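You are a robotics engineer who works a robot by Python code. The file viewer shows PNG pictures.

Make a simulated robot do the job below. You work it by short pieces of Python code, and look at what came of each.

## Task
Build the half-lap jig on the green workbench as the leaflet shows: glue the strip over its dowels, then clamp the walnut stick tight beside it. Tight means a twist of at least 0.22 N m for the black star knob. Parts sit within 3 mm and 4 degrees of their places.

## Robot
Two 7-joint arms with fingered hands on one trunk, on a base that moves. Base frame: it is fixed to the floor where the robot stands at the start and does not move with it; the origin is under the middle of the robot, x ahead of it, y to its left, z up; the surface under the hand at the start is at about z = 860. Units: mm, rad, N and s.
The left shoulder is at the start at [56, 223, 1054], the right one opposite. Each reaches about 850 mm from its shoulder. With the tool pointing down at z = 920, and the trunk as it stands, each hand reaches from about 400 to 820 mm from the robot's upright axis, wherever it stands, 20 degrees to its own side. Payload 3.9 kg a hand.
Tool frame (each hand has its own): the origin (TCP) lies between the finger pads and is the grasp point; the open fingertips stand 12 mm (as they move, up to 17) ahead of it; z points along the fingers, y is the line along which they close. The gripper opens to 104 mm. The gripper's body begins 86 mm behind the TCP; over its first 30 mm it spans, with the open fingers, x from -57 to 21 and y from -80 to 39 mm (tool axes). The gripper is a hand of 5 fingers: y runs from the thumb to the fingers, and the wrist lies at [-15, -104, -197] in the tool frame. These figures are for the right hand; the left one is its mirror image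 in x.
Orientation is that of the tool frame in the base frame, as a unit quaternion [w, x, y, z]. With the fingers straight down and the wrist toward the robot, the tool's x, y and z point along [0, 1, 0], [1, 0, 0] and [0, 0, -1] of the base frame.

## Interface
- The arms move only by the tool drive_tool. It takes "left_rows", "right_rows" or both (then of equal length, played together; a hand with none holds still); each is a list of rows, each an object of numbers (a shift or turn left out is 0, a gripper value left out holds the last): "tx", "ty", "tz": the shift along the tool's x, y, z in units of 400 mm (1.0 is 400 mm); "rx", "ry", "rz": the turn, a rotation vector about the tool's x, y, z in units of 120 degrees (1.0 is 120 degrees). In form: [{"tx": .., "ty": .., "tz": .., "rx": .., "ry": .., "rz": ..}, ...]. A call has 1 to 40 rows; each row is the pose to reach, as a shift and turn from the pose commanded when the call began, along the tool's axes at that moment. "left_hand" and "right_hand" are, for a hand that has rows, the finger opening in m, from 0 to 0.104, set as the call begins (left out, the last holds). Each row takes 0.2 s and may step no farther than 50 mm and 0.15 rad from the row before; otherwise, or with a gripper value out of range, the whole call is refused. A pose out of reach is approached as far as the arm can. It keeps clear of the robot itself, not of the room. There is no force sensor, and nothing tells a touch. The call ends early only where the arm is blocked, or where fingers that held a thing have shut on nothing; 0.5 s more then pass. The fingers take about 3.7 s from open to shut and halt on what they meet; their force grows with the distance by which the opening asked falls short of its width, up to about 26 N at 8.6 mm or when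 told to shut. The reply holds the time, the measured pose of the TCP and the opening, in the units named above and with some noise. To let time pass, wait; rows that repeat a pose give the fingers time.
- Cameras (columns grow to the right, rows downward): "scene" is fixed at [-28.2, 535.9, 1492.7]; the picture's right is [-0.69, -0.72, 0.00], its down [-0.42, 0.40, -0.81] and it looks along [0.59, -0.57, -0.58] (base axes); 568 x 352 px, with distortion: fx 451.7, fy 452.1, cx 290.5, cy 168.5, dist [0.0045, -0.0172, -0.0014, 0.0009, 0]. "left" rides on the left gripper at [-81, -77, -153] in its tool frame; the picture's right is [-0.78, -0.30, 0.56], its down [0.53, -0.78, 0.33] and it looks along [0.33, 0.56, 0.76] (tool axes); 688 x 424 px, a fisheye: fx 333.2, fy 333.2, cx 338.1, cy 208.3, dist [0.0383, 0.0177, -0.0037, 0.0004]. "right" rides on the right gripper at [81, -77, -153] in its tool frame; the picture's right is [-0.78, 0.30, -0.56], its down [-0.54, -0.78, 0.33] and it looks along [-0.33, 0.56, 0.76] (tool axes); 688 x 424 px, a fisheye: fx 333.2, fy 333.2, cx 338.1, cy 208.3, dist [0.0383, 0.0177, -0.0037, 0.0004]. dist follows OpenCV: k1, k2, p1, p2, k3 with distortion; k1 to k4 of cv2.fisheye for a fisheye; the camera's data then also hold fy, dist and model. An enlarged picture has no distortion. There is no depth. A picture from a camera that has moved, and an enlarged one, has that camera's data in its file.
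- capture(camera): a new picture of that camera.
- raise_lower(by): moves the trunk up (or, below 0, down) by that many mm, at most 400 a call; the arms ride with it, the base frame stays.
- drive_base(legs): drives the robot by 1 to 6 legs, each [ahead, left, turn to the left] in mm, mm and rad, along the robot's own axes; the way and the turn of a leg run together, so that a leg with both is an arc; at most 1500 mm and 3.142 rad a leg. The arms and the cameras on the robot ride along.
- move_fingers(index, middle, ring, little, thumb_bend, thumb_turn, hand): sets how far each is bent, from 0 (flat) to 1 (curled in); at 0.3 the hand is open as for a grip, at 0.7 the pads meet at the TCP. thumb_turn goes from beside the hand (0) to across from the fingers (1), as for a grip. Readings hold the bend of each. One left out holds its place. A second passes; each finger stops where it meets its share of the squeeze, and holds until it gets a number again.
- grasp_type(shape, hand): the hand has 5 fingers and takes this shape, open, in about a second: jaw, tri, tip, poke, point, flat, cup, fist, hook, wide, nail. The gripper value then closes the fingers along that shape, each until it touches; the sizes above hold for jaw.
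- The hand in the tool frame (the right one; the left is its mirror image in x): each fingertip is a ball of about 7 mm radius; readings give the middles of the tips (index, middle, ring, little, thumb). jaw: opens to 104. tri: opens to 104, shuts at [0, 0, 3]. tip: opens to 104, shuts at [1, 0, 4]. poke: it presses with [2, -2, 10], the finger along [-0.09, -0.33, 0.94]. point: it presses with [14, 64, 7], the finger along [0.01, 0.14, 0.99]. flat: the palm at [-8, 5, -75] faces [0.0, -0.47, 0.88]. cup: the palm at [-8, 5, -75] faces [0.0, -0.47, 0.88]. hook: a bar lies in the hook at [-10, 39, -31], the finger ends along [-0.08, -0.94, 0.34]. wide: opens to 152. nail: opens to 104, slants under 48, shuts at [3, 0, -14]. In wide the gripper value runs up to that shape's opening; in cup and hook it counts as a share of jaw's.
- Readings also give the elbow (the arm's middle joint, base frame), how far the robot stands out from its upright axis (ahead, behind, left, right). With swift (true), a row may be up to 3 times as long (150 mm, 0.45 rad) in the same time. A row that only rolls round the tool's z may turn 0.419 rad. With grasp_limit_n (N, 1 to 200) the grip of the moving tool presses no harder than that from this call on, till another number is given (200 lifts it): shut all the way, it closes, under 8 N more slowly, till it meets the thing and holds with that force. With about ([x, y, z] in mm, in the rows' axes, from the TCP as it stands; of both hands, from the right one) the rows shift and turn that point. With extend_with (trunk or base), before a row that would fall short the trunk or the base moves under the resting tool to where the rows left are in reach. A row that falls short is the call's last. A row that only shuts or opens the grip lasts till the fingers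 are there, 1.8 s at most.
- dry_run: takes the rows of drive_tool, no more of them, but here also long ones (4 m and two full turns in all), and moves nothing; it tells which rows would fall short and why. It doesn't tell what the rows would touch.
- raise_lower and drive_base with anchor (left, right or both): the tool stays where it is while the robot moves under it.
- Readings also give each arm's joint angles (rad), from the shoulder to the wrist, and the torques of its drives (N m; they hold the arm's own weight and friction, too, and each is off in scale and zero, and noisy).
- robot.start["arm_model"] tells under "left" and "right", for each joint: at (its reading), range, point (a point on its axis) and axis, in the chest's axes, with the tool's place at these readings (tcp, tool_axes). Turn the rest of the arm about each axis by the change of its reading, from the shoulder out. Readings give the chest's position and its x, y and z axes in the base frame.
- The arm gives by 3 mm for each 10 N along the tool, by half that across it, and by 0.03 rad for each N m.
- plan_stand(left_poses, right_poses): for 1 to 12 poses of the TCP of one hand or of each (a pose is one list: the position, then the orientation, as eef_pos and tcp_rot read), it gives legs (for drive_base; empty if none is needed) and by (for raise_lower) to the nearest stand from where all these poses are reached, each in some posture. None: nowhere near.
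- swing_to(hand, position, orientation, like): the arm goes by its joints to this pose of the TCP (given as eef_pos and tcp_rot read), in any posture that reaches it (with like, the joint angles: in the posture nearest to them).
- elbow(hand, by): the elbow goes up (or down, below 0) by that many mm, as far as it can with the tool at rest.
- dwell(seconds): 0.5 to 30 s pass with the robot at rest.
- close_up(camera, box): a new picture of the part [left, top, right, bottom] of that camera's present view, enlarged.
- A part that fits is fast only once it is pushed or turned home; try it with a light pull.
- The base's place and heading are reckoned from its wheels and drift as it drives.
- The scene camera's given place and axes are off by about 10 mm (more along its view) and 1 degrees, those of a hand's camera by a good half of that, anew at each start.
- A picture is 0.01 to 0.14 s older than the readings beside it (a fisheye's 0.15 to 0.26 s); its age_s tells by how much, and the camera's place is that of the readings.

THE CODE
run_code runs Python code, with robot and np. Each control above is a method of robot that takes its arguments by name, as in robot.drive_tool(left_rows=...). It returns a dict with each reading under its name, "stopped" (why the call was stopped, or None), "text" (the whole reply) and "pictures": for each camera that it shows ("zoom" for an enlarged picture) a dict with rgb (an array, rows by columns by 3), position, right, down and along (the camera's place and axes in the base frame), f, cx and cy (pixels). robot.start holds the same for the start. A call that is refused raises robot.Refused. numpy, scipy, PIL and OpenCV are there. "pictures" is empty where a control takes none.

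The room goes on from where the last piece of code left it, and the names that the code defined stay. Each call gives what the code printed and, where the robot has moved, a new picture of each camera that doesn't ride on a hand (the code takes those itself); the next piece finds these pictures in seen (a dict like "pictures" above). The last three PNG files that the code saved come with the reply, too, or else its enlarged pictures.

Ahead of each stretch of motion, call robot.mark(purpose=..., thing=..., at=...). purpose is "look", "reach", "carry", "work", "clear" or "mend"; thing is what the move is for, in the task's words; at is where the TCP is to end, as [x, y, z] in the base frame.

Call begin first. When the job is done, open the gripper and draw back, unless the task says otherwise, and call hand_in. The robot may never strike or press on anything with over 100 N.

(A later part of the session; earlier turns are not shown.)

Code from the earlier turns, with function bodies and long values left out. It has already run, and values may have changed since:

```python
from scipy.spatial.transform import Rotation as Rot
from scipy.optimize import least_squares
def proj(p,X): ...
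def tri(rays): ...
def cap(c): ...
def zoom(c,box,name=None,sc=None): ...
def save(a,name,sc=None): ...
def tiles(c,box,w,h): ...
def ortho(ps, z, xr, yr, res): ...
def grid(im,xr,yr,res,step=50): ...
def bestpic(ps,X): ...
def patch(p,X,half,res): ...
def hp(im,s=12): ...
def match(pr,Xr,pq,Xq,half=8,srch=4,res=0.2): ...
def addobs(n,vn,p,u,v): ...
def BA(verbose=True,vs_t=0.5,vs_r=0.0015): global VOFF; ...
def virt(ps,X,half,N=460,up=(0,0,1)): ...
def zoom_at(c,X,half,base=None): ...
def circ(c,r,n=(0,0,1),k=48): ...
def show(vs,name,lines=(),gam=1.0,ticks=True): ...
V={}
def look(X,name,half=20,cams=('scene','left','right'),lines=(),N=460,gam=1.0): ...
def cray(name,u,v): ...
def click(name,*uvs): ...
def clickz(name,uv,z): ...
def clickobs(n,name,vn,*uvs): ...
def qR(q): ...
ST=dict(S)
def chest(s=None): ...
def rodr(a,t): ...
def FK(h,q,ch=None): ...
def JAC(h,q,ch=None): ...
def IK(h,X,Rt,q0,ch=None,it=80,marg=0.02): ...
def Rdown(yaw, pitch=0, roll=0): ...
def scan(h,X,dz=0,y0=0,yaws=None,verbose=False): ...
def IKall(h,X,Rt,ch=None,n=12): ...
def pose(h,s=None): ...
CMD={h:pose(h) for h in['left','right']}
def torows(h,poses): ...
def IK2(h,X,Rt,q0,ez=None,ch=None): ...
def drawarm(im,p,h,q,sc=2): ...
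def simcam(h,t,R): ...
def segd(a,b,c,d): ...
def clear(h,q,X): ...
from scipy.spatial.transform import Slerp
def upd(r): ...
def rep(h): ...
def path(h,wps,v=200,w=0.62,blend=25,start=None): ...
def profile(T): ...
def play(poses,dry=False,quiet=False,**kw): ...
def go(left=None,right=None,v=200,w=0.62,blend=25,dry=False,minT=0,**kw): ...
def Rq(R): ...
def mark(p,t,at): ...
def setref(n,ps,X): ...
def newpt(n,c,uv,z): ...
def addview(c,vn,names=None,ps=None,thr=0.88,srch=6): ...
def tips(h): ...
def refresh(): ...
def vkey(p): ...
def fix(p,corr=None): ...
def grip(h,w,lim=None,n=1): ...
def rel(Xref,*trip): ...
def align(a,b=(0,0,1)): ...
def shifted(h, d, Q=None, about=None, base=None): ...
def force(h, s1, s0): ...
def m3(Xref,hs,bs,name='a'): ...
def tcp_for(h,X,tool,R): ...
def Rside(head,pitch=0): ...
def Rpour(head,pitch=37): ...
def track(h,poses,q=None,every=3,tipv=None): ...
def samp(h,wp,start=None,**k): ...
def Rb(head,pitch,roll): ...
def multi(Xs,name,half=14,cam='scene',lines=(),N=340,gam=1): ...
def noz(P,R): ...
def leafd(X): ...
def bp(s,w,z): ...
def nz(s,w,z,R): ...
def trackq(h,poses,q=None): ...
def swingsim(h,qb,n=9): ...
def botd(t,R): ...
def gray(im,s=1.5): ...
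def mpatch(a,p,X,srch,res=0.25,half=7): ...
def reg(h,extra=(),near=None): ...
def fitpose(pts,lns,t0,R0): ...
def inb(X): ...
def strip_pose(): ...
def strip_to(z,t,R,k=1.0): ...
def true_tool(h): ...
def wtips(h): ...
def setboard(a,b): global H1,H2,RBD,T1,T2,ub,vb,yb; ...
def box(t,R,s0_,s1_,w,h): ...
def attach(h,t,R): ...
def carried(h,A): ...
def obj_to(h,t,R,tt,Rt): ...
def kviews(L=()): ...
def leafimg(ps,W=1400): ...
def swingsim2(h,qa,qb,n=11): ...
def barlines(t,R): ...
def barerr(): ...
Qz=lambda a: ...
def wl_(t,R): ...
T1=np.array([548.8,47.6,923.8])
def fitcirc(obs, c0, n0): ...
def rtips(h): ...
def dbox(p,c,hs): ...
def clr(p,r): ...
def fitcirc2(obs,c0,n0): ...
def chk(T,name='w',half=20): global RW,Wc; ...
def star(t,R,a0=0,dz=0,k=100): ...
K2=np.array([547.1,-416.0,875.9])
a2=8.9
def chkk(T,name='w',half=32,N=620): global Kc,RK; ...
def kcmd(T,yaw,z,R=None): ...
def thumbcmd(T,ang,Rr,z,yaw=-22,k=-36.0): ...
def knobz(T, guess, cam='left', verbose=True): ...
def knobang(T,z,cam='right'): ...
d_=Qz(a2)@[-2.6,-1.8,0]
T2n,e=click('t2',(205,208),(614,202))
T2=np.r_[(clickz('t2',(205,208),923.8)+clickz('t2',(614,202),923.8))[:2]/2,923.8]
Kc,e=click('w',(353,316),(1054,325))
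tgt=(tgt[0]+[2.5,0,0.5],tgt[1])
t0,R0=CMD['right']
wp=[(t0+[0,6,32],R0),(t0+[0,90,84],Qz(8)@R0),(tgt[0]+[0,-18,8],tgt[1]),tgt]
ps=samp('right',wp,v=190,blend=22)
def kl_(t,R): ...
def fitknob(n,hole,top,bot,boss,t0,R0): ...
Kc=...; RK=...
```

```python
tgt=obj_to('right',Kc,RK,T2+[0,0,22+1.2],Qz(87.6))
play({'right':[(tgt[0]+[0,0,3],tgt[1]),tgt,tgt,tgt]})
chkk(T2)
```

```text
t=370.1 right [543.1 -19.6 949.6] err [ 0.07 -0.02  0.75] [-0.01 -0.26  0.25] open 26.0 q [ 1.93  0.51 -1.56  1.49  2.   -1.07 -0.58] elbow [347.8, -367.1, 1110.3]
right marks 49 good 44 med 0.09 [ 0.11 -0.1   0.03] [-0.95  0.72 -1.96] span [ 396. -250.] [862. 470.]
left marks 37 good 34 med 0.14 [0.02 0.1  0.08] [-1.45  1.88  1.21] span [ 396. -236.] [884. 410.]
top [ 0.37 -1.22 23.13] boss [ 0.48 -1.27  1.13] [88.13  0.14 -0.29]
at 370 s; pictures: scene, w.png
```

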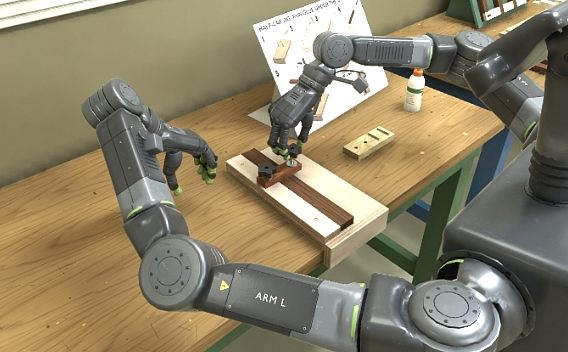

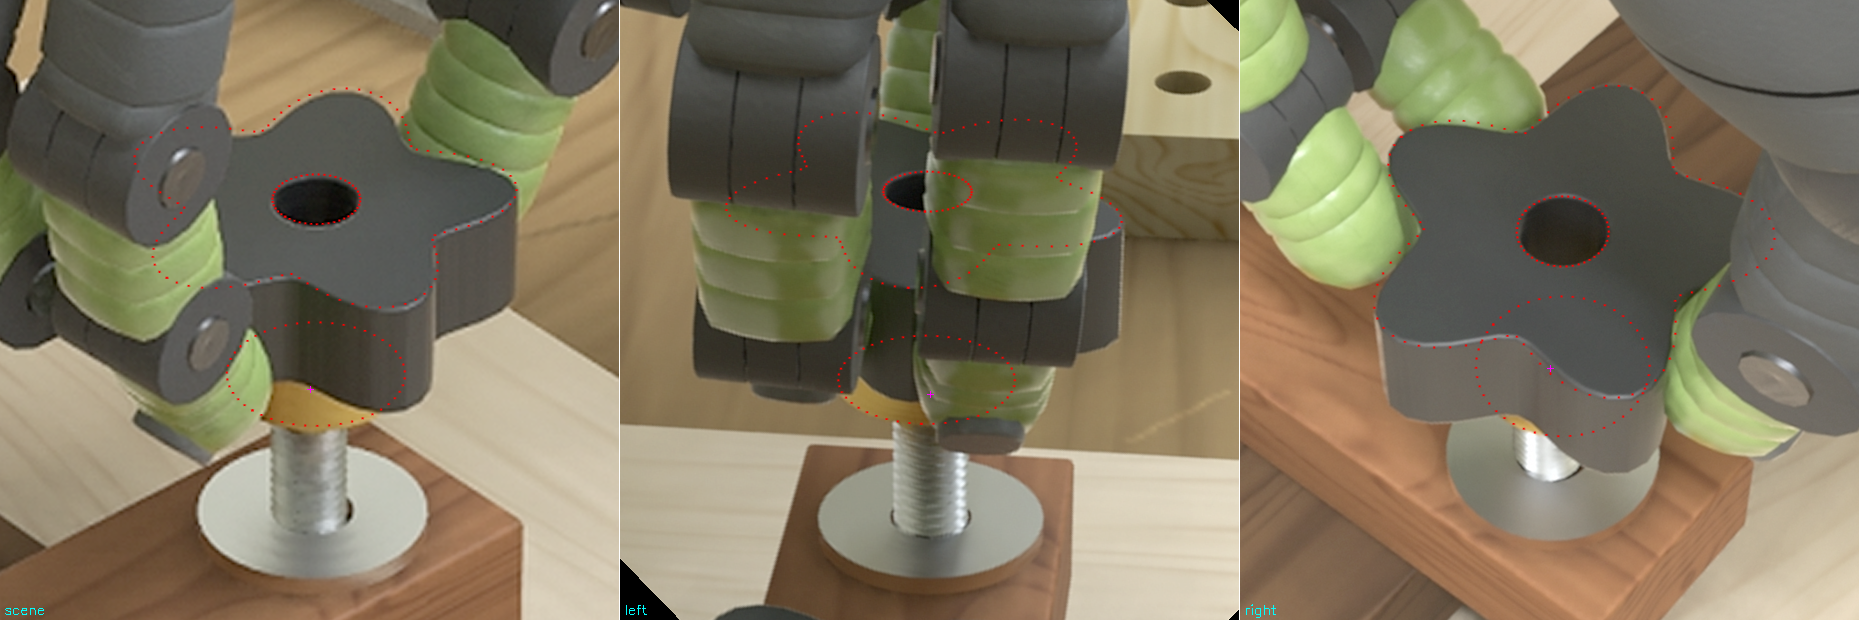

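```python
s0=dict(ST)
play({'right':[shifted('right',[-0.4,1.25,-z]) for z in(0,0.8,2,3.3,3.3)]}); print(force('right',ST,s0),ST['right_fingertips'])
chkk(T2)
```

```text
t=371.5 right [542.  -18.  945.5] err [-0.63  0.33 -0.05] [-0.01 -0.26  0.25] open 25.9 q [ 1.92  0.51 -1.56  1.49  1.99 -1.07 -0.58] elbow [348.8, -364.4, 1107.6]
[ 0.16  0.94 -0.96] [[9.7, 20.2, 4.0], [-8.8, 17.9, 4.3], [-25.2, -3.8, -65.4], [-36.9, -6.6, -70.7], [0.9, -23.0, 2.6]]
right marks 45 good 44 med 0.08 [ 0.15 -0.02  0.08] [-2.68  0.61 -2.74] span [ 396. -250.] [862. 470.]
left marks 37 good 35 med 0.15 [0.02 0.11 0.06] [-1.42  2.14  1.35] span [ 396. -236.] [884. 410.]
top [-0.6   0.6  19.32] boss [-0.47  0.53 -2.68] [88.11  0.16 -0.34]
at 372 s; pictures: scene, w.png
```

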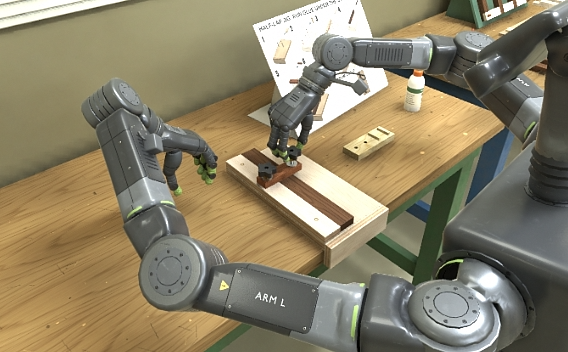

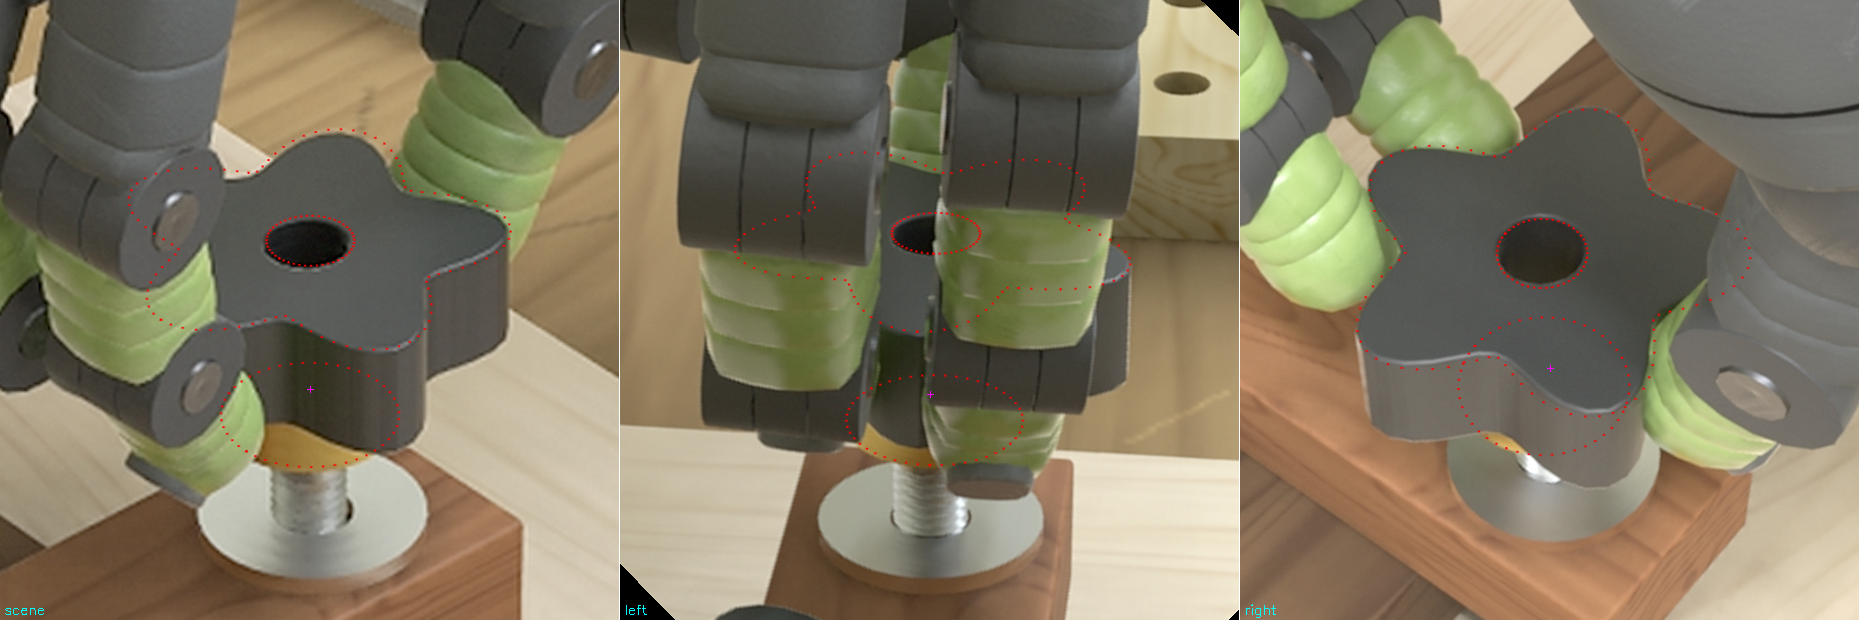

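```python
sK=dict(ST)
play({'right':[shifted('right',[0.4,-0.55,-z]) for z in(2,4.5,7,9.2,10.9,10.9)]}); F=force('right',ST,sK); print(F,ST['right_fingertips'])
chkk(T2,'w0')
if Kc[2]-T2[2]<11.6 and F[2]>1.5:
    t0,R0=CMD['right']; cc=np.array([T2[0]-1.8,T2[1]+1.63,t0[2]]); print(t0-cc)
    mark('work','star knob',t0)
    ps=[(cc+Qz(-108*s)@(t0-cc),Qz(-108*s)@R0) for s in profile(2.7)]
    play({'right':ps}); print(ST['right_fingertips'],ST['right_joint torques'])
    chkk(T2)
```

```text
t=373.0 right [542.5 -19.5 938.1] err [-0.53 -0.62  3.45] [ 0.09 -0.49  0.25] open 26.6 q [ 1.9   0.51 -1.56  1.5   1.98 -1.06 -0.58] elbow [350.3, -367.9, 1103.3]
[-1.06 -0.04  4.03] [[9.7, 20.2, 4.0], [-9.0, 15.6, 3.9], [-25.2, -3.8, -65.4], [-36.9, -6.6, -70.7], [0.9, -23.0, 2.6]]
right marks 44 good 42 med 0.08 [-0.03 -0.08  0.01] [-3.95  0.63 -3.1 ] span [ 396. -250.] [862. 470.]
left marks 36 good 33 med 0.15 [0.01 0.09 0.07] [-1.37  2.16  1.15] span [ 396. -230.] [884. 410.]
top [ 0.4   0.06 10.76] boss [  0.57   0.06 -11.24] [88.12 -0.01 -0.45]
[0.92 1.51 0.  ]
t=376.4 right [544.1 -22.  936.2] err [ 0.83 -0.27  1.55] [ 0.13 -0.16 -0.02] open 27.2 q [ 2.25  0.17 -1.94  1.63  1.43 -1.49  1.79] elbow [345.2, -256.7, 1207.0]
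[[9.9, 22.0, 4.4], [-8.5, 18.0, 3.4], [-25.2, -3.8, -65.4], [-36.9, -6.6, -70.7], [1.5, -22.4, 2.3]] [12.51, 0.96, 3.17, -0.88, -0.22, 0.08, -0.1]
right marks 44 good 42 med 0.06 [ 0.66 -0.34 -0.97] [-1.33  0.66 -2.19] span [ 372. -382.] [892. 190.]
left marks 31 good 28 med 0.15 [ 0.01  0.08 -0.01] [-1.91  1.07  0.71] span [ 396. -251.] [884. 410.]
top [-0.81  0.02 10.21] boss [ -0.89   0.02 -11.79] [-18.81   0.18  -0.05]
at 376 s; pictures: scene, w0.png, w.png
```

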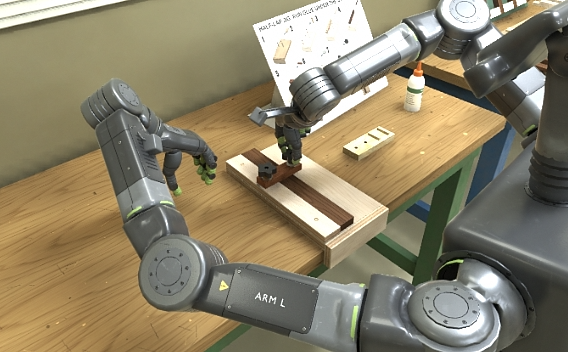

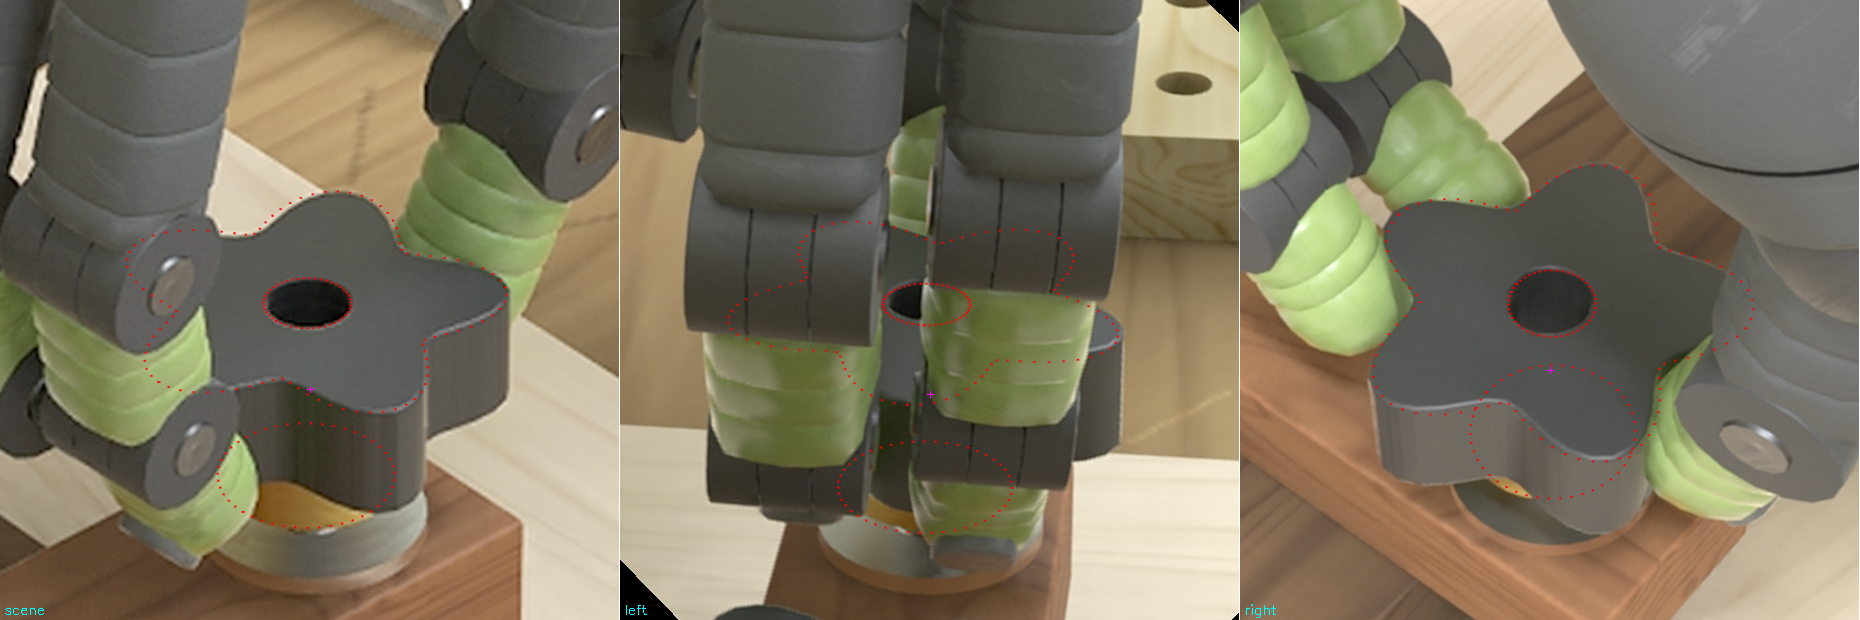

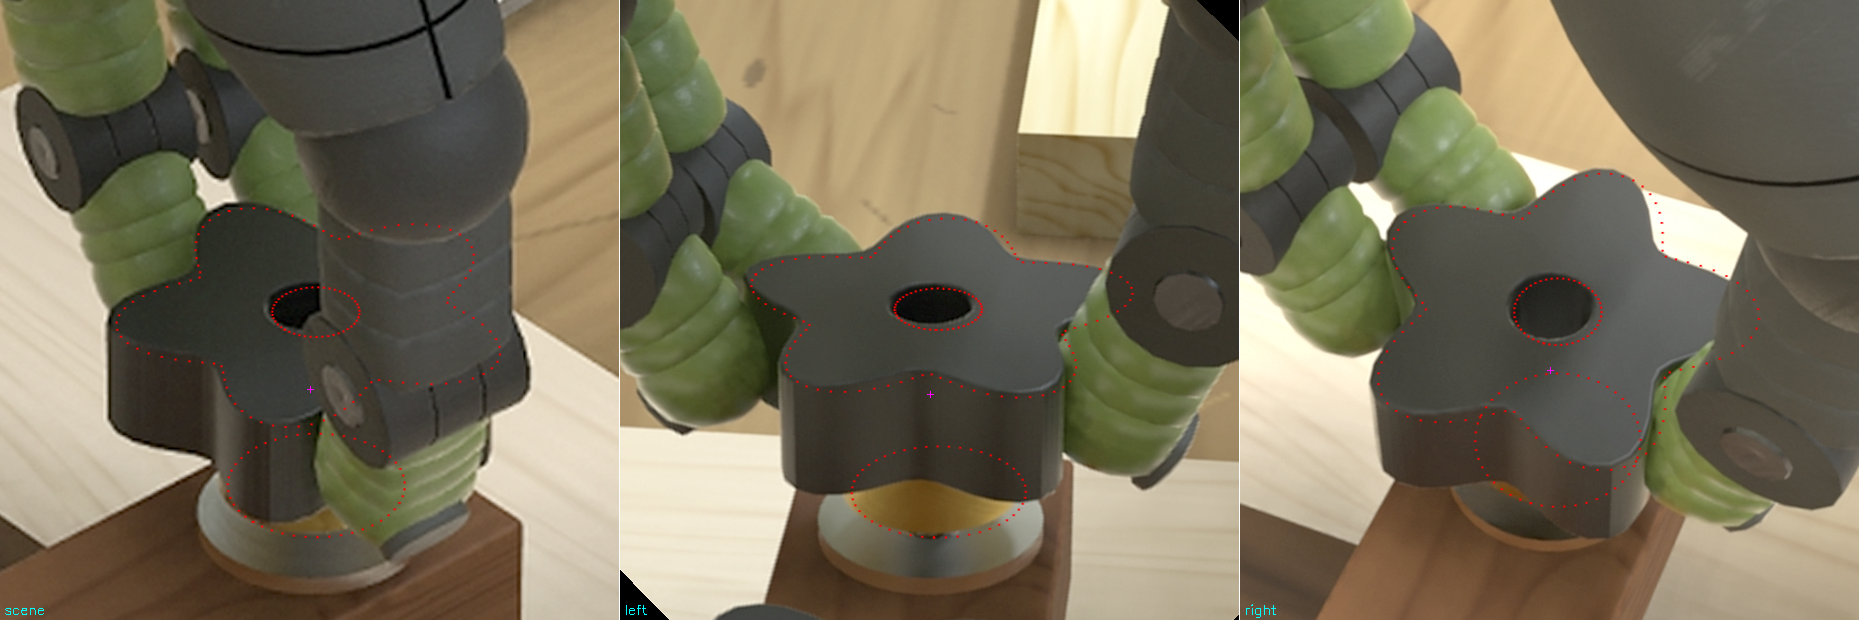

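```python
print(knobz(T2,10.5))
t0,R0=CMD['right']
st=thumbcmd(T2,163,26,937.8,k=-34.7); print(st[0]-t0)
mark('work','star knob',st[0])
sl=Slerp([0,1],Rot.from_matrix([R0,st[1]]))
play({'right':[(t0+[0,0,1.5],R0),(t0+(st[0]-t0)*0.35+[0,0,1],sl(0.3).as_matrix()),st]},right_hand=0.050); print(ST['right_fingertips'][4])
ps=[thumbcmd(T2,163-905*s,22.9,937.8-3.1*s,k=-34.7) for s in profile(7.6)]
print(len(ps))
play({'right':ps}); print(ST['right_fingertips'][4])
reg('right');reg('left'); print(wtips('right')[4]-T2,np.linalg.norm((wtips('right')[4]-T2)[:2]))
z2=knobz(T2,7.8,'scene'); knobz(T2,7.8); an=knobang(T2,z2,'scene'); print(an,knobang(T2,z2,'left'))
look(T2+[0,0,-6],'w',28,('scene','left'),lines=[circ(T2-[0,0,15.3],12),circ(T2-[0,0,15.3],9.25),circ(T2+[0,0,z2],4.5)],N=800,gam=0.6)
```

```text
knob top 10.68 miss 0.06 axes [4.  8.5]
10.68162437009721
[ 5.73 -5.56  3.15]
t=377.4 right [549.6 -26.8 937.7] err [ 0.6   0.48 -0.1 ] [ 0.22  0.13 -0.01] open 43.9 q [ 2.24  0.23 -1.93  1.68  1.38 -1.43  1.82] elbow [343.7, -279.7, 1200.9]
[0.5, -32.3, 3.2]
39
t=385.8 right [597.3 -42.6 936. ] err [2.21 0.86 1.3 ] [ 0.22  0.13 -0.17] open 46.8 q [ 2.21  0.23 -1.96  1.52  1.37 -1.36  1.68] elbow [348.6, -280.8, 1191.7]
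[-1.0, -28.8, 1.6]
right marks 50 good 49 med 0.07 [ 0.01 -0.01 -0.02] [-1.4  -2.18 -0.99] span [ 372. -382.] [892. 241.]
left marks 37 good 36 med 0.11 [0.04 0.1  0.09] [-2.02  0.75  0.42] span [ 396. -238.] [884. 410.]
[ 27.99 -10.41   5.91] 29.864876536184653
knob top 8.01 miss 0.01 axes [4.8 8.5]
knob top 8.16 miss 0.09 axes [4.1 8.6]
31 33
at 386 s; pictures: scene, w.png
```

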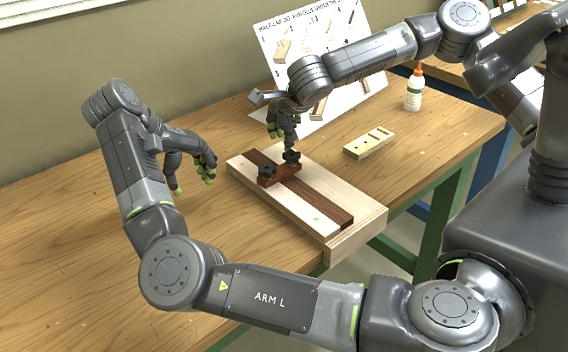

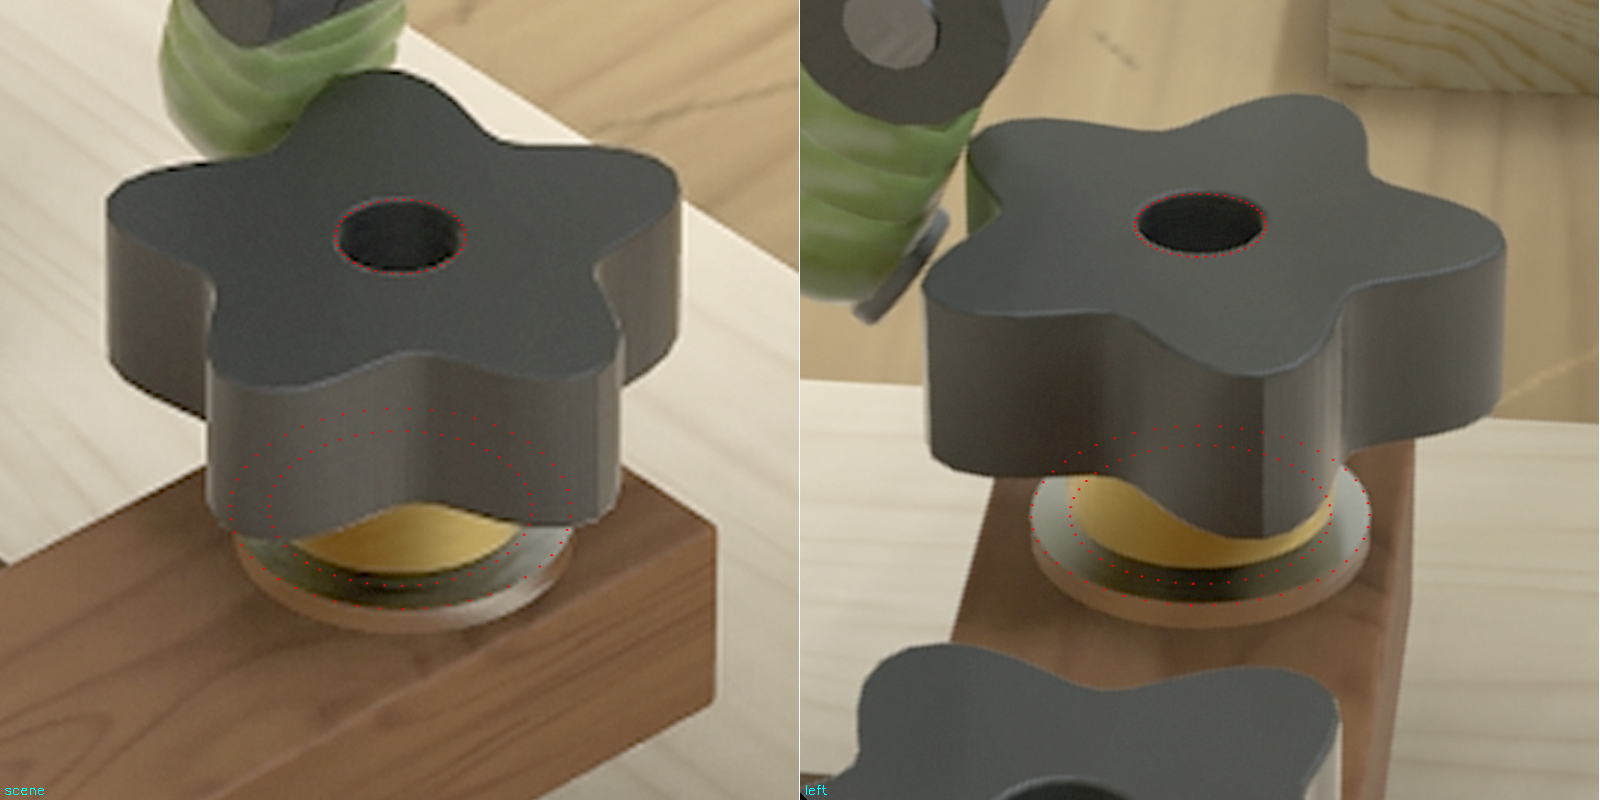

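```python
ps=[thumbcmd(T2,-22-350*s,22.7,934.2-1.1*s,k=-34.6) for s in profile(2.8)]
play({'right':ps}); print(ST['right_fingertips'][4])
reg('right');reg('left'); print(wtips('right')[4]-T2,np.linalg.norm((wtips('right')[4]-T2)[:2]))
z2=knobz(T2,7,'scene'); knobz(T2,7); an2=knobang(T2,z2,'scene'); print(an2,knobang(T2,z2,'left'))
look(T2+[0,0,-6],'w',28,('scene','left'),lines=[circ(T2-[0,0,15.3],12),circ(T2-[0,0,15.3],9.25),circ(T2+[0,0,z2],4.5)],N=800,gam=0.6)
```

```text
t=389.6 right [598.4 -39.9 934.1] err [ 2.43 -0.33  1.  ] [ 0.19 -0.03 -0.17] open 47.0 q [ 2.19  0.23 -1.94  1.51  1.36 -1.38  1.68] elbow [349.3, -277.5, 1185.6]
[-1.0, -28.8, 1.6]
right marks 50 good 48 med 0.08 [-0.01  0.01  0.06] [-0.91 -1.32 -1.3 ] span [ 372. -382.] [892. 241.]
left marks 39 good 36 med 0.12 [0.02 0.08 0.13] [-2.05  0.04  0.27] span [ 396. -251.] [884. 410.]
[28.12 -8.12  4.13] 29.27110456520516
knob top 6.85 miss 0.02 axes [4.8 8.5]
knob top 6.94 miss 0.12 axes [4.1 8.6]
44 45
at 390 s; pictures: scene, w.png
```

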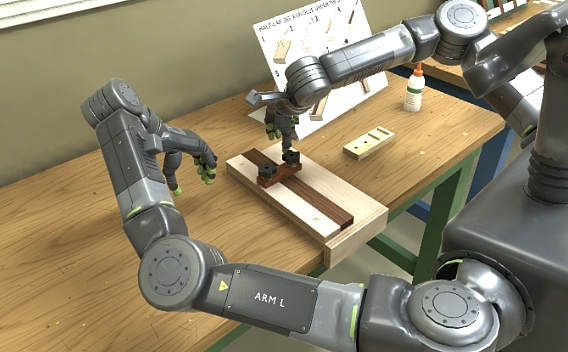

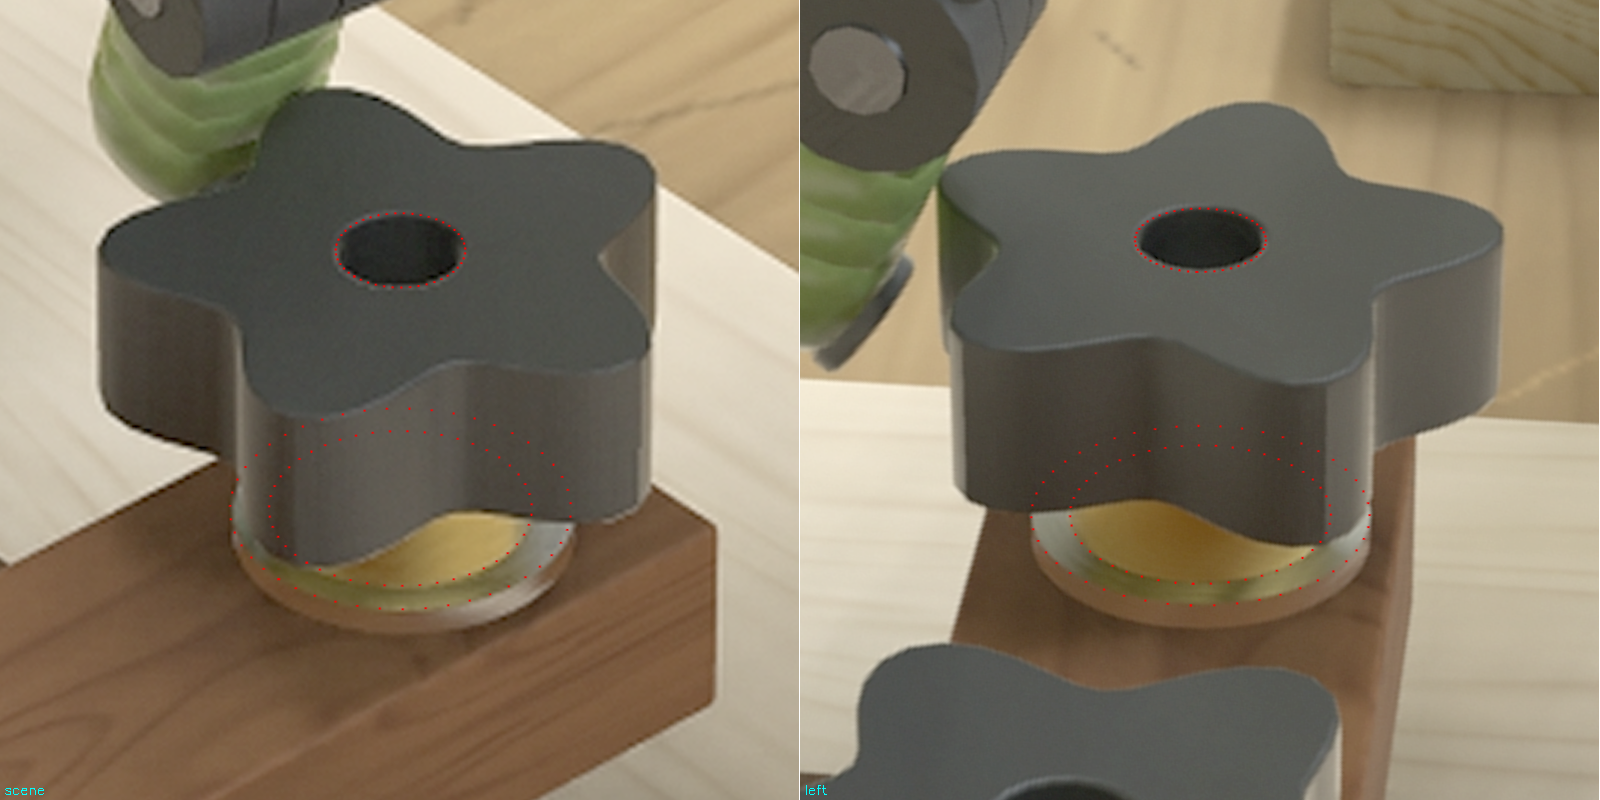

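```python
look(T1+[0,0,7],'t1',26,('scene','left'),N=500,gam=0.6,lines=[circ(T1+[0,0,7],4.5),circ(T1-[0,0,15.3],9.25)])
def bl(s0_,s1_,w0,w1,z): return np.array([bp(s0_,w0,z),bp(s1_,w0,z),bp(s1_,w1,z),bp(s0_,w1,z),bp(s0_,w0,z)])
multi([bp(-22,-20,18),bp(262,-20,18)],'ends',half=45,N=700,lines=[bl(-30,270,18,-18,18),bl(-30,270,-18,-58,19)])
```

```text
at 390 s; pictures: t1.png, ends.png
```

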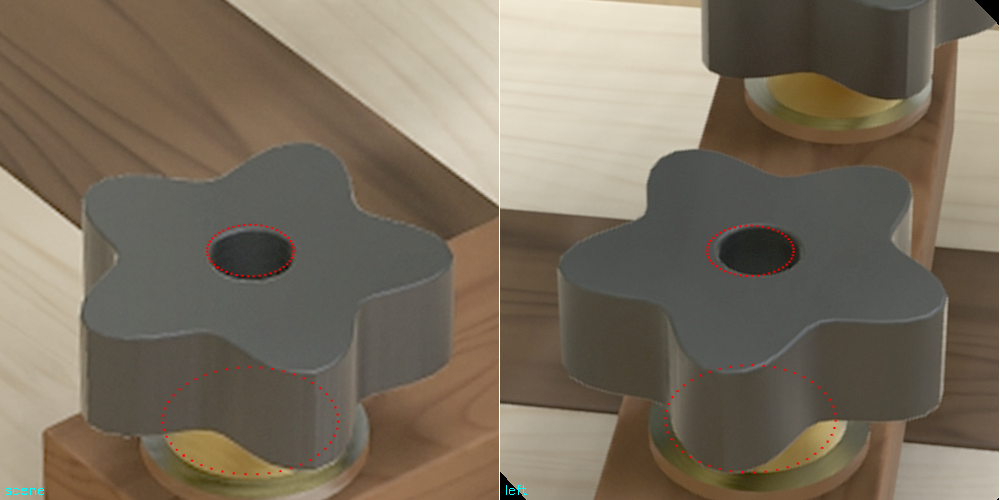

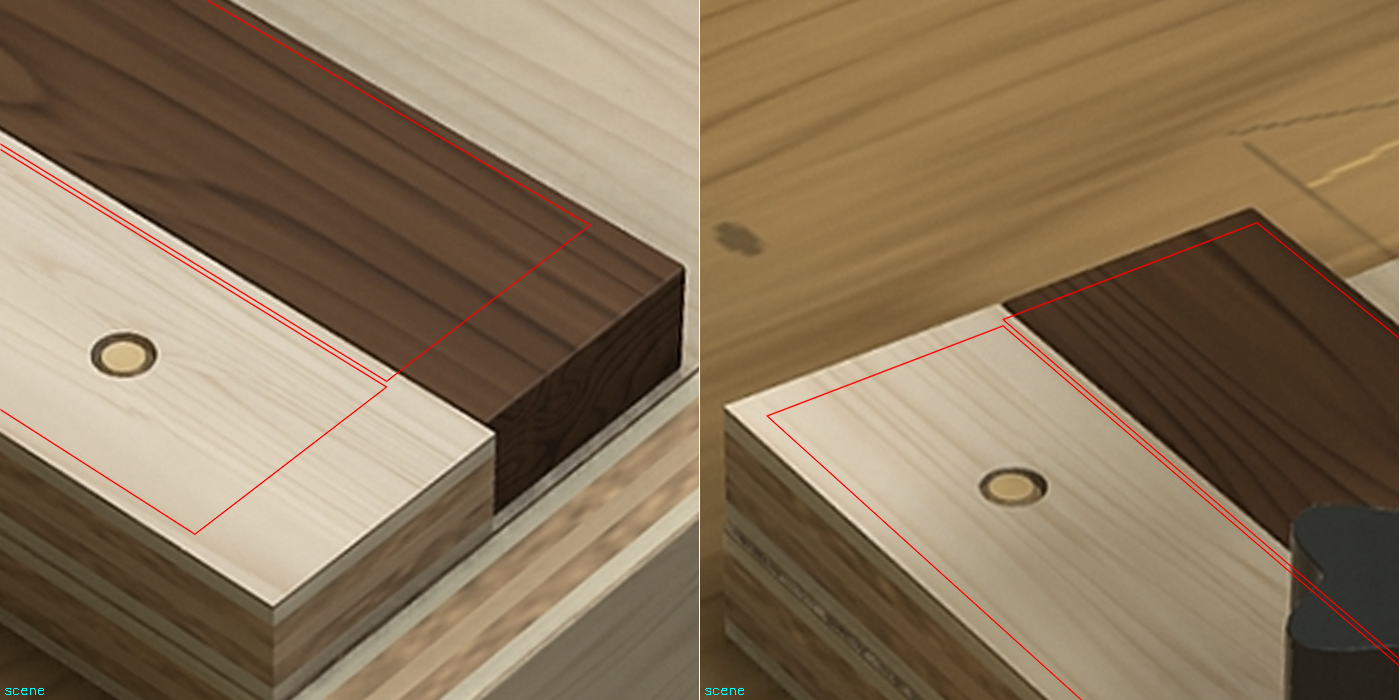

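```python
X,e=click('t1',(252,255),(759,250)); print(X,e); T1=np.r_[X[:2],923.8]
z1=knobz(T1,7,'scene'); an1=knobang(T1,z1,'scene'); print(an1,knobang(T1,z1,'left'))
t0,R0=CMD['right']; yg=116.5
g=kcmd(T2,yg,933.6,Rdown(yg,-1))
mark('reach','star knob',g[0])
wp=[(t0+[3,1,3],R0),(t0+[0,0,22],Rdown(-12,-1)),(g[0]+[0,0,22],Rdown(90,-1)),(g[0]+[0,0,16],g[1])]
ps=samp('right',wp,w=0.68,blend=8); track('right',ps,every=4)
play({'right':ps},right_hand=0.047); print(ST['right_fingertips'])
reg('right');reg('left'); an2=knobang(T2,z2,'right'); print(an2,((wtips('right')-T2-[0,0,z2])@Qz(yg))[[0,1,4]])
look(T2+[0,0,12],'w',48,N=620,gam=0.75,lines=[star(T2+[0,0,z2],np.eye(3),an2)]+[x for x in wtips('right')])
```

```text
[547.78  48.18 931.14] [0.11284210799109919, 0.11284210799084793]
knob top 7.30 miss 0.07 axes [5.  8.7]
14 13
0 [598. -39. 943.] [ 2.14  0.27 -1.85  1.53  1.3  -1.41  1.6 ] 0.0 elb [ 357. -288. 1174.] wr [ 491.  -19. 1138.] cam [ 551.   64. 1094.] 
4 [583. -35. 955.] [ 1.99  0.46 -1.6   1.65  1.24 -1.27  1.05] 0.0 elb [ 353. -346. 1129.] wr [ 481.  -73. 1151.] cam [ 490.   29. 1107.] 
8 [567. -29. 955.] [ 1.85  0.54 -1.42  1.63  1.44 -1.15  0.38] 0.0 elb [ 349. -370. 1088.] wr [ 499. -114. 1151.] cam [ 454.  -22. 1107.] 
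12 [551. -23. 956.] [ 1.73  0.49 -1.25  1.47  1.74 -1.26 -0.32] 0.0 elb [ 357. -357. 1058.] wr [ 536. -130. 1151.] cam [ 450.  -75. 1107.] 
16 [542. -20. 952.] [ 1.7   0.35 -1.17  1.2   1.94 -1.54 -0.94] 0.0 elb [ 374. -313. 1049.] wr [ 585. -120. 1148.] cam [ 483. -116. 1104.] 
18 [542. -20. 950.] [ 1.72  0.28 -1.19  1.07  2.   -1.65 -1.15] 0.0 elb [ 380. -292. 1055.] wr [ 604. -109. 1145.] cam [ 503. -126. 1101.] 
t=394.1 right [542.8 -18.6 949.6] err [0.36 0.99 0.  ] [ 0.12  0.26 -0.01] open 46.8 q [ 1.84  0.3  -1.44  1.06  2.21 -1.54 -1.22] elbow [373.5, -300.2, 1088.1]
[[9.0, 30.9, 4.0], [-8.8, 30.0, 4.0], [-25.5, -6.6, -55.2], [-37.1, -8.6, -62.3], [0.6, -31.2, 3.4]]
right marks 48 good 42 med 0.11 [ 0.11  0.02 -0.07] [-2.8   0.3  -4.04] span [ 396. -250.] [892. 439.]
left marks 35 good 34 med 0.15 [0.01 0.06 0.13] [-1.85  0.06 -0.02] span [ 396. -251.] [884. 430.]
41 [[ 32.24  10.19  12.2 ]
 [ 31.37  -7.61  12.13]
 [-29.84   1.69  11.37]]
at 394 s; pictures: scene, w.png
```

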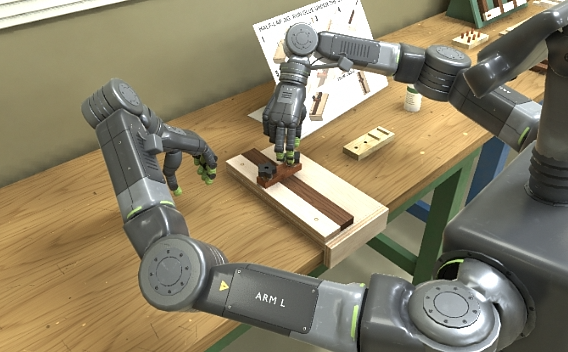

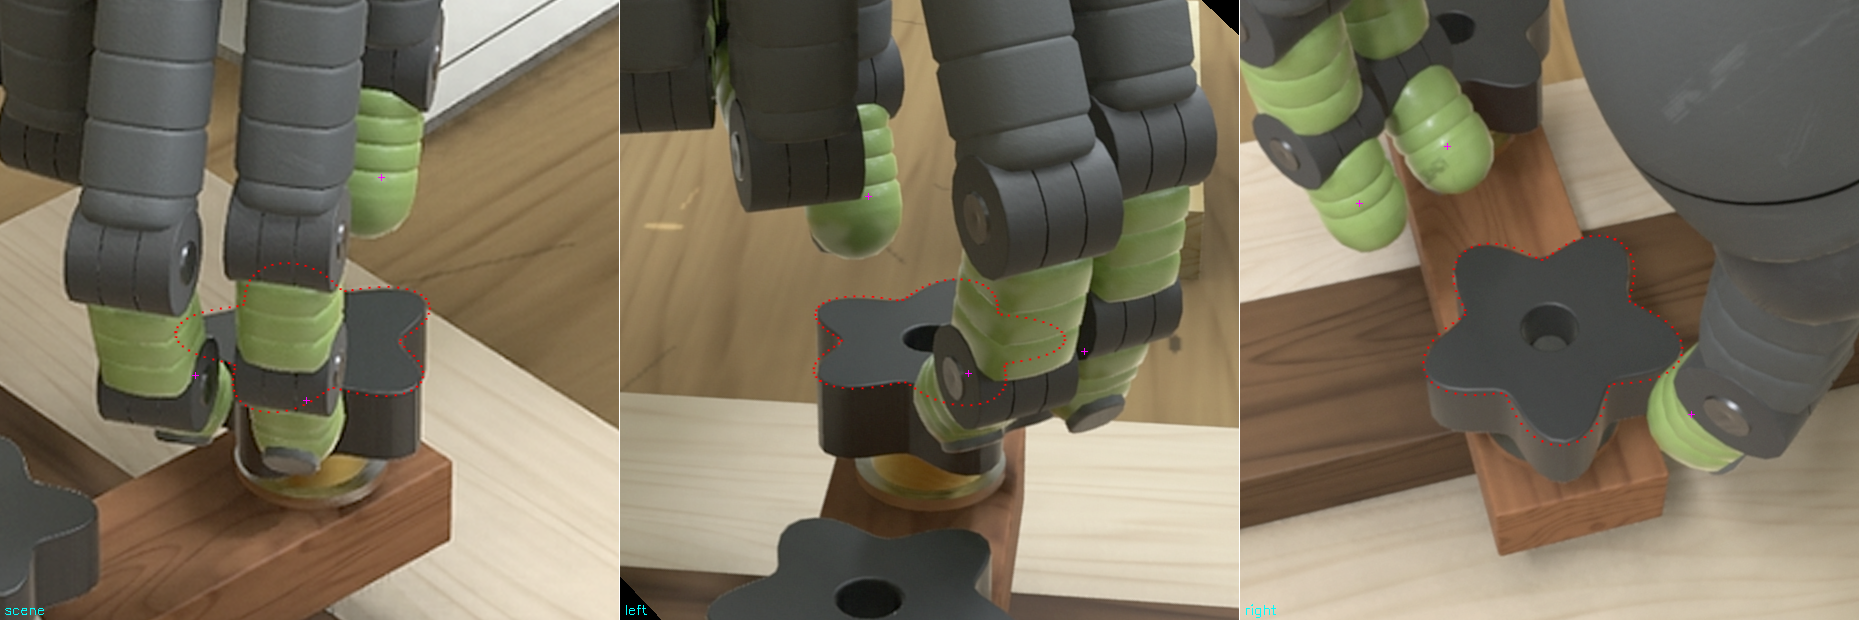

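```python
yk=113.; zk=931.8
def kp(T,yaw): 
    t,R=kcmd(T,yaw,zk,Rdown(yaw,-1)); return t-0.5*Qz(yaw)@[1,0,0],R
go(right=[kp(T2,yk)],v=50,right_hand=0.043)
sA=dict(ST)
def wrench(s):
    J=JAC('right',s['right_joint angles'],chest(s))[0].copy(); J[:3]/=1000
    return J.T,np.array(s['right_joint torques'])
LOG=[]
def logk(T,z,tag=''):
    reg('right'); t,R=pose('right'); yaw=np.degrees(np.arctan2(R[1,1],R[0,1])); a=knobang(T,z,'right'); a=(a-yaw+20)%72-20
    ft=np.array(ST['right_fingertips'])[[0,1,4],:2]
    LOG.append((dict(ST),yk,yaw,a)); print(tag,'cmd %.1f hand %.1f lag %.1f knob %.1f'%(yk,yaw,a,yaw+a),ST['right_joint torques'],ft.tolist())
logk(T2,6.8,'air')
grip('right',0.0,22); logk(T2,6.8,'grip')
mark('work','star knob',CMD['right'][0])
def turn(T,d,n=None):
    global yk
    n=n or int(np.ceil(d/8)); play({'right':[kp(T,yk-d*(i+1)/n) for i in range(n)]}); yk-=d; logk(T,6.7)
turn(T2,20)
reg('left'); look(T2+[0,0,0],'w',40,N=620,gam=0.7,lines=[star(T2+[0,0,6.7],np.eye(3),sum(LOG[-1][2:])),circ(T1+[0,0,7.2],4.5)])
```

```text
t=395.2 right [543.4 -19.  931.9] err [0.72 1.07 0.1 ] [-0.02  0.37  0.32] open 41.9 q [ 1.81  0.33 -1.45  1.12  2.18 -1.47 -1.17] elbow [370.9, -312.9, 1083.7]
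right marks 45 good 41 med 0.10 [ 0.11 -0.05 -0.06] [-3.12  1.13 -3.97] span [ 396. -214.] [892. 439.]
air cmd 113.0 hand 113.3 lag 0.7 knob 114.0 [15.63, 0.07, 4.63, 0.88, 0.6, 0.47, -0.07] [[8.8, 29.6], [-9.6, 28.4], [-0.1, -28.9]]
t=396.8 right [542.7 -19.5 932. ] err [0.02 0.57 0.2 ] [0.09 0.4  0.32] open 25.0 q [ 1.81  0.33 -1.45  1.12  2.18 -1.47 -1.17] elbow [372.9, -310.7, 1080.6]
[[10.4, 19.8, 3.9], [-8.9, 19.1, 2.8], [-25.4, -7.8, -61.9], [-35.8, -8.7, -67.9], [-0.1, -20.6, 2.9]] [0.6, 0.61, 0.99, 1.0, 0.6, 1.0]
right marks 45 good 42 med 0.10 [ 0.08 -0.05  0.01] [-2.09  1.76 -3.85] span [ 396. -214.] [892. 439.]
grip cmd 113.0 hand 113.3 lag -0.3 knob 113.0 [16.67, -0.53, 4.96, 0.93, 0.86, 0.54, -0.07] [[10.4, 19.8], [-8.9, 19.1], [-0.1, -20.6]]
t=398.3 right [542.8 -20.  931.7] err [ 0.04  0.28 -0.1 ] [0.03 0.2  0.09] open 25.0 q [ 1.84  0.46 -1.5   1.35  2.1  -1.21 -0.78] elbow [357.7, -351.2, 1085.5]
right marks 48 good 46 med 0.12 [ 0.   -0.02 -0.02] [-2.73  1.96 -2.42] span [ 396. -236.] [862. 470.]
 cmd 93.0 hand 93.1 lag 2.9 knob 96.0 [15.88, -0.09, 5.87, 0.5, 0.8, 0.93, -0.08] [[10.4, 19.8], [-8.9, 19.1], [-0.7, -19.6]]
left marks 36 good 32 med 0.17 [0.03 0.1  0.1 ] [-2.14  0.37  0.49] span [ 396. -251.] [884. 430.]
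at 398 s; pictures: scene, w.png
```

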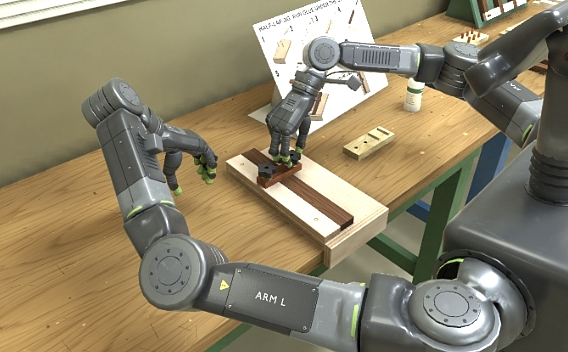

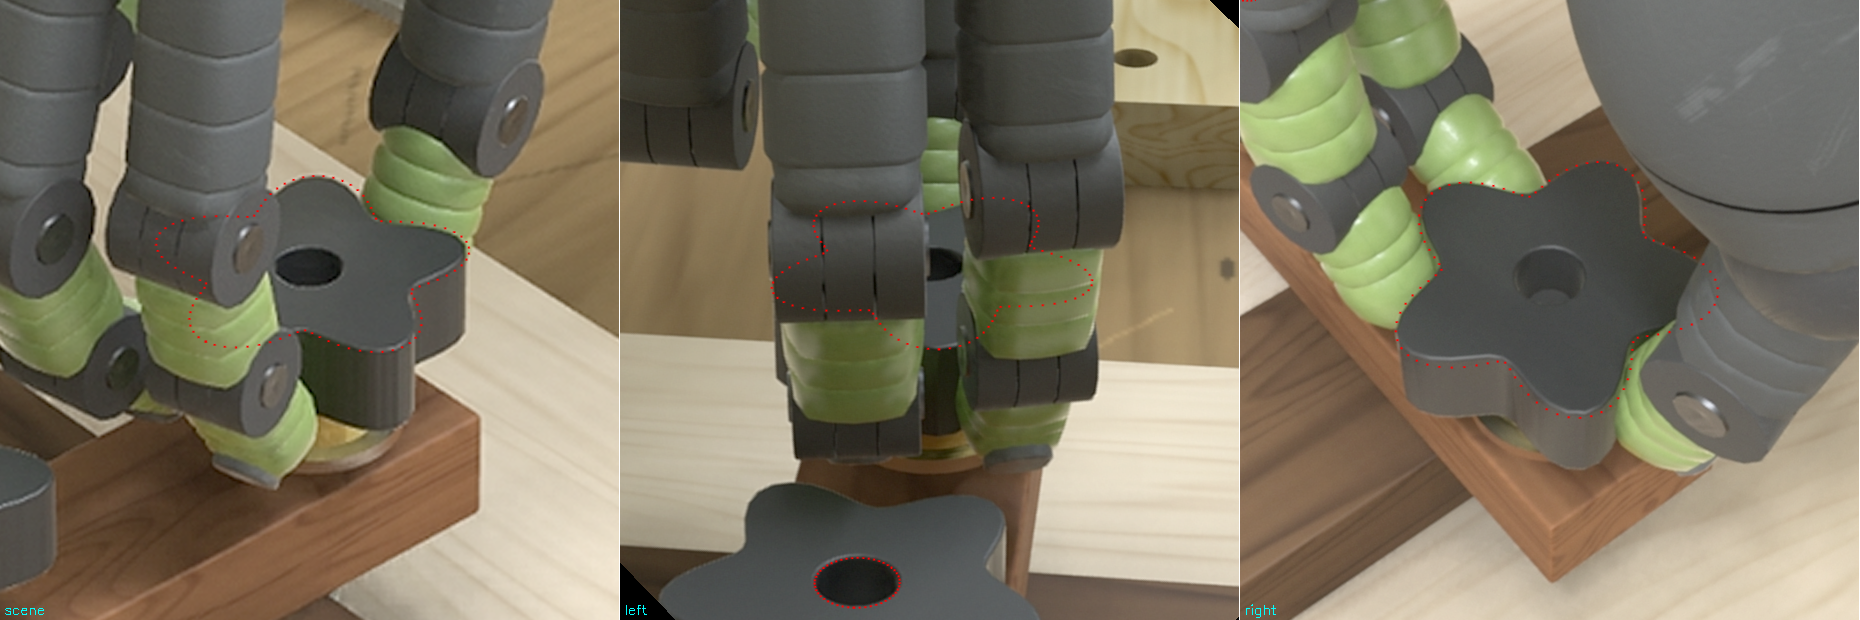

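```python
print(JAC('right',ST['right_joint angles'],chest())[0][:,6])
while yk>0:
    turn(T2,16)
    if abs(ST['right_joint torques'][6]+0.07)>0.12 or LOG[-1][3]>8: break
reg('left'); look(T2+[0,0,0],'w',40,N=620,gam=0.7,lines=[star(T2+[0,0,6.7],np.eye(3),sum(LOG[-1][2:])),circ(T1+[0,0,7.2],4.5)])
```

```text
[-35.88   9.85   9.33  -0.04   0.62  -0.79]
t=399.2 right [543.2 -20.1 931.8] err [0.44 0.36 0.  ] [ 0.26 -0.03  0.14] open 24.3 q [ 1.89  0.52 -1.57  1.5   1.95 -1.04 -0.42] elbow [344.8, -367.9, 1096.4]
right marks 38 good 35 med 0.11 [ 0.6  -0.32 -0.31] [-0.21  2.4  -3.16] span [ 396. -188.] [862. 470.]
 cmd 77.0 hand 77.1 lag 3.9 knob 81.0 [15.93, -0.27, 6.29, -0.59, 0.17, 1.46, -0.06] [[9.8, 19.1], [-8.9, 19.1], [-0.7, -19.6]]
t=400.1 right [543.3 -19.6 931.7] err [ 0.59  1.04 -0.1 ] [-0.02  0.14 -0.07] open 24.2 q [ 1.98  0.55 -1.68  1.63  1.77 -0.92  0.01] elbow [337.2, -378.1, 1122.9]
right marks 35 good 32 med 0.10 [ 0.94 -0.69 -0.7 ] [ 0.43  3.96 -3.35] span [ 396. -324.] [884. 312.]
 cmd 61.0 hand 60.9 lag 4.1 knob 65.0 [15.5, 0.47, 5.99, -1.09, -0.35, 1.23, -0.12] [[9.8, 20.3], [-10.1, 18.5], [-0.7, -19.6]]
t=401.0 right [543.3 -19.9 931.8] err [0.68 0.9  0.  ] [ 0.14  0.36 -0.17] open 24.0 q [ 2.07  0.54 -1.78  1.73  1.57 -0.88  0.48] elbow [331.5, -376.3, 1148.3]
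right marks 47 good 44 med 0.10 [ 0.75 -0.47 -0.98] [-0.43  3.01 -2.13] span [ 396. -471.] [884. 302.]
 cmd 45.0 hand 44.8 lag 4.2 knob 49.0 [16.14, 0.03, 6.28, -1.7, -0.61, 0.97, -0.11] [[9.8, 20.3], [-9.7, 18.9], [-0.7, -19.6]]
t=401.8 right [543.3 -19.8 932. ] err [0.81 1.12 0.2 ] [ 0.13  0.11 -0.18] open 22.8 q [ 2.15  0.49 -1.86  1.79  1.4  -0.95  0.92] elbow [327.5, -357.3, 1171.1]
right marks 54 good 53 med 0.11 [ 0.72 -0.51 -1.03] [ 0.49  1.6  -3.31] span [ 381. -541.] [892. 366.]
 cmd 29.0 hand 28.8 lag 2.2 knob 31.0 [14.85, 0.04, 5.53, -2.41, -0.79, 0.67, -0.1] [[10.3, 20.4], [-10.5, 17.0], [-0.7, -19.6]]
t=402.6 right [543.  -20.3 931.8] err [0.67 0.7  0.  ] [0.05 0.03 0.07] open 24.2 q [ 2.19  0.43 -1.88  1.81  1.3  -1.1   1.28] elbow [335.2, -341.2, 1183.2]
right too few marks 2
 cmd 13.0 hand 13.1 lag -6.1 knob 7.0 [15.24, 0.31, 5.89, -2.69, -1.21, 0.32, -0.04] [[10.3, 20.6], [-9.6, 18.6], [-0.5, -20.6]]
t=403.3 right [543.1 -19.8 931.6] err [ 0.95  1.24 -0.2 ] [ 0.11 -0.06 -0.16] open 23.5 q [ 2.21  0.34 -1.91  1.78  1.3  -1.26  1.57] elbow [341.3, -312.7, 1195.1]
right too few marks 2
 cmd -3.0 hand -3.2 lag 49.2 knob 46.0 [14.56, 0.94, 4.91, -2.55, -1.22, 0.05, -0.05] [[10.3, 20.6], [-10.3, 17.5], [-1.1, -19.5]]
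left marks 34 good 34 med 0.15 [ 0.04  0.04 -0.01] [-1.07 -0.41  1.36] span [ 396. -251.] [884. 430.]
at 403 s; pictures: scene, w.png
```

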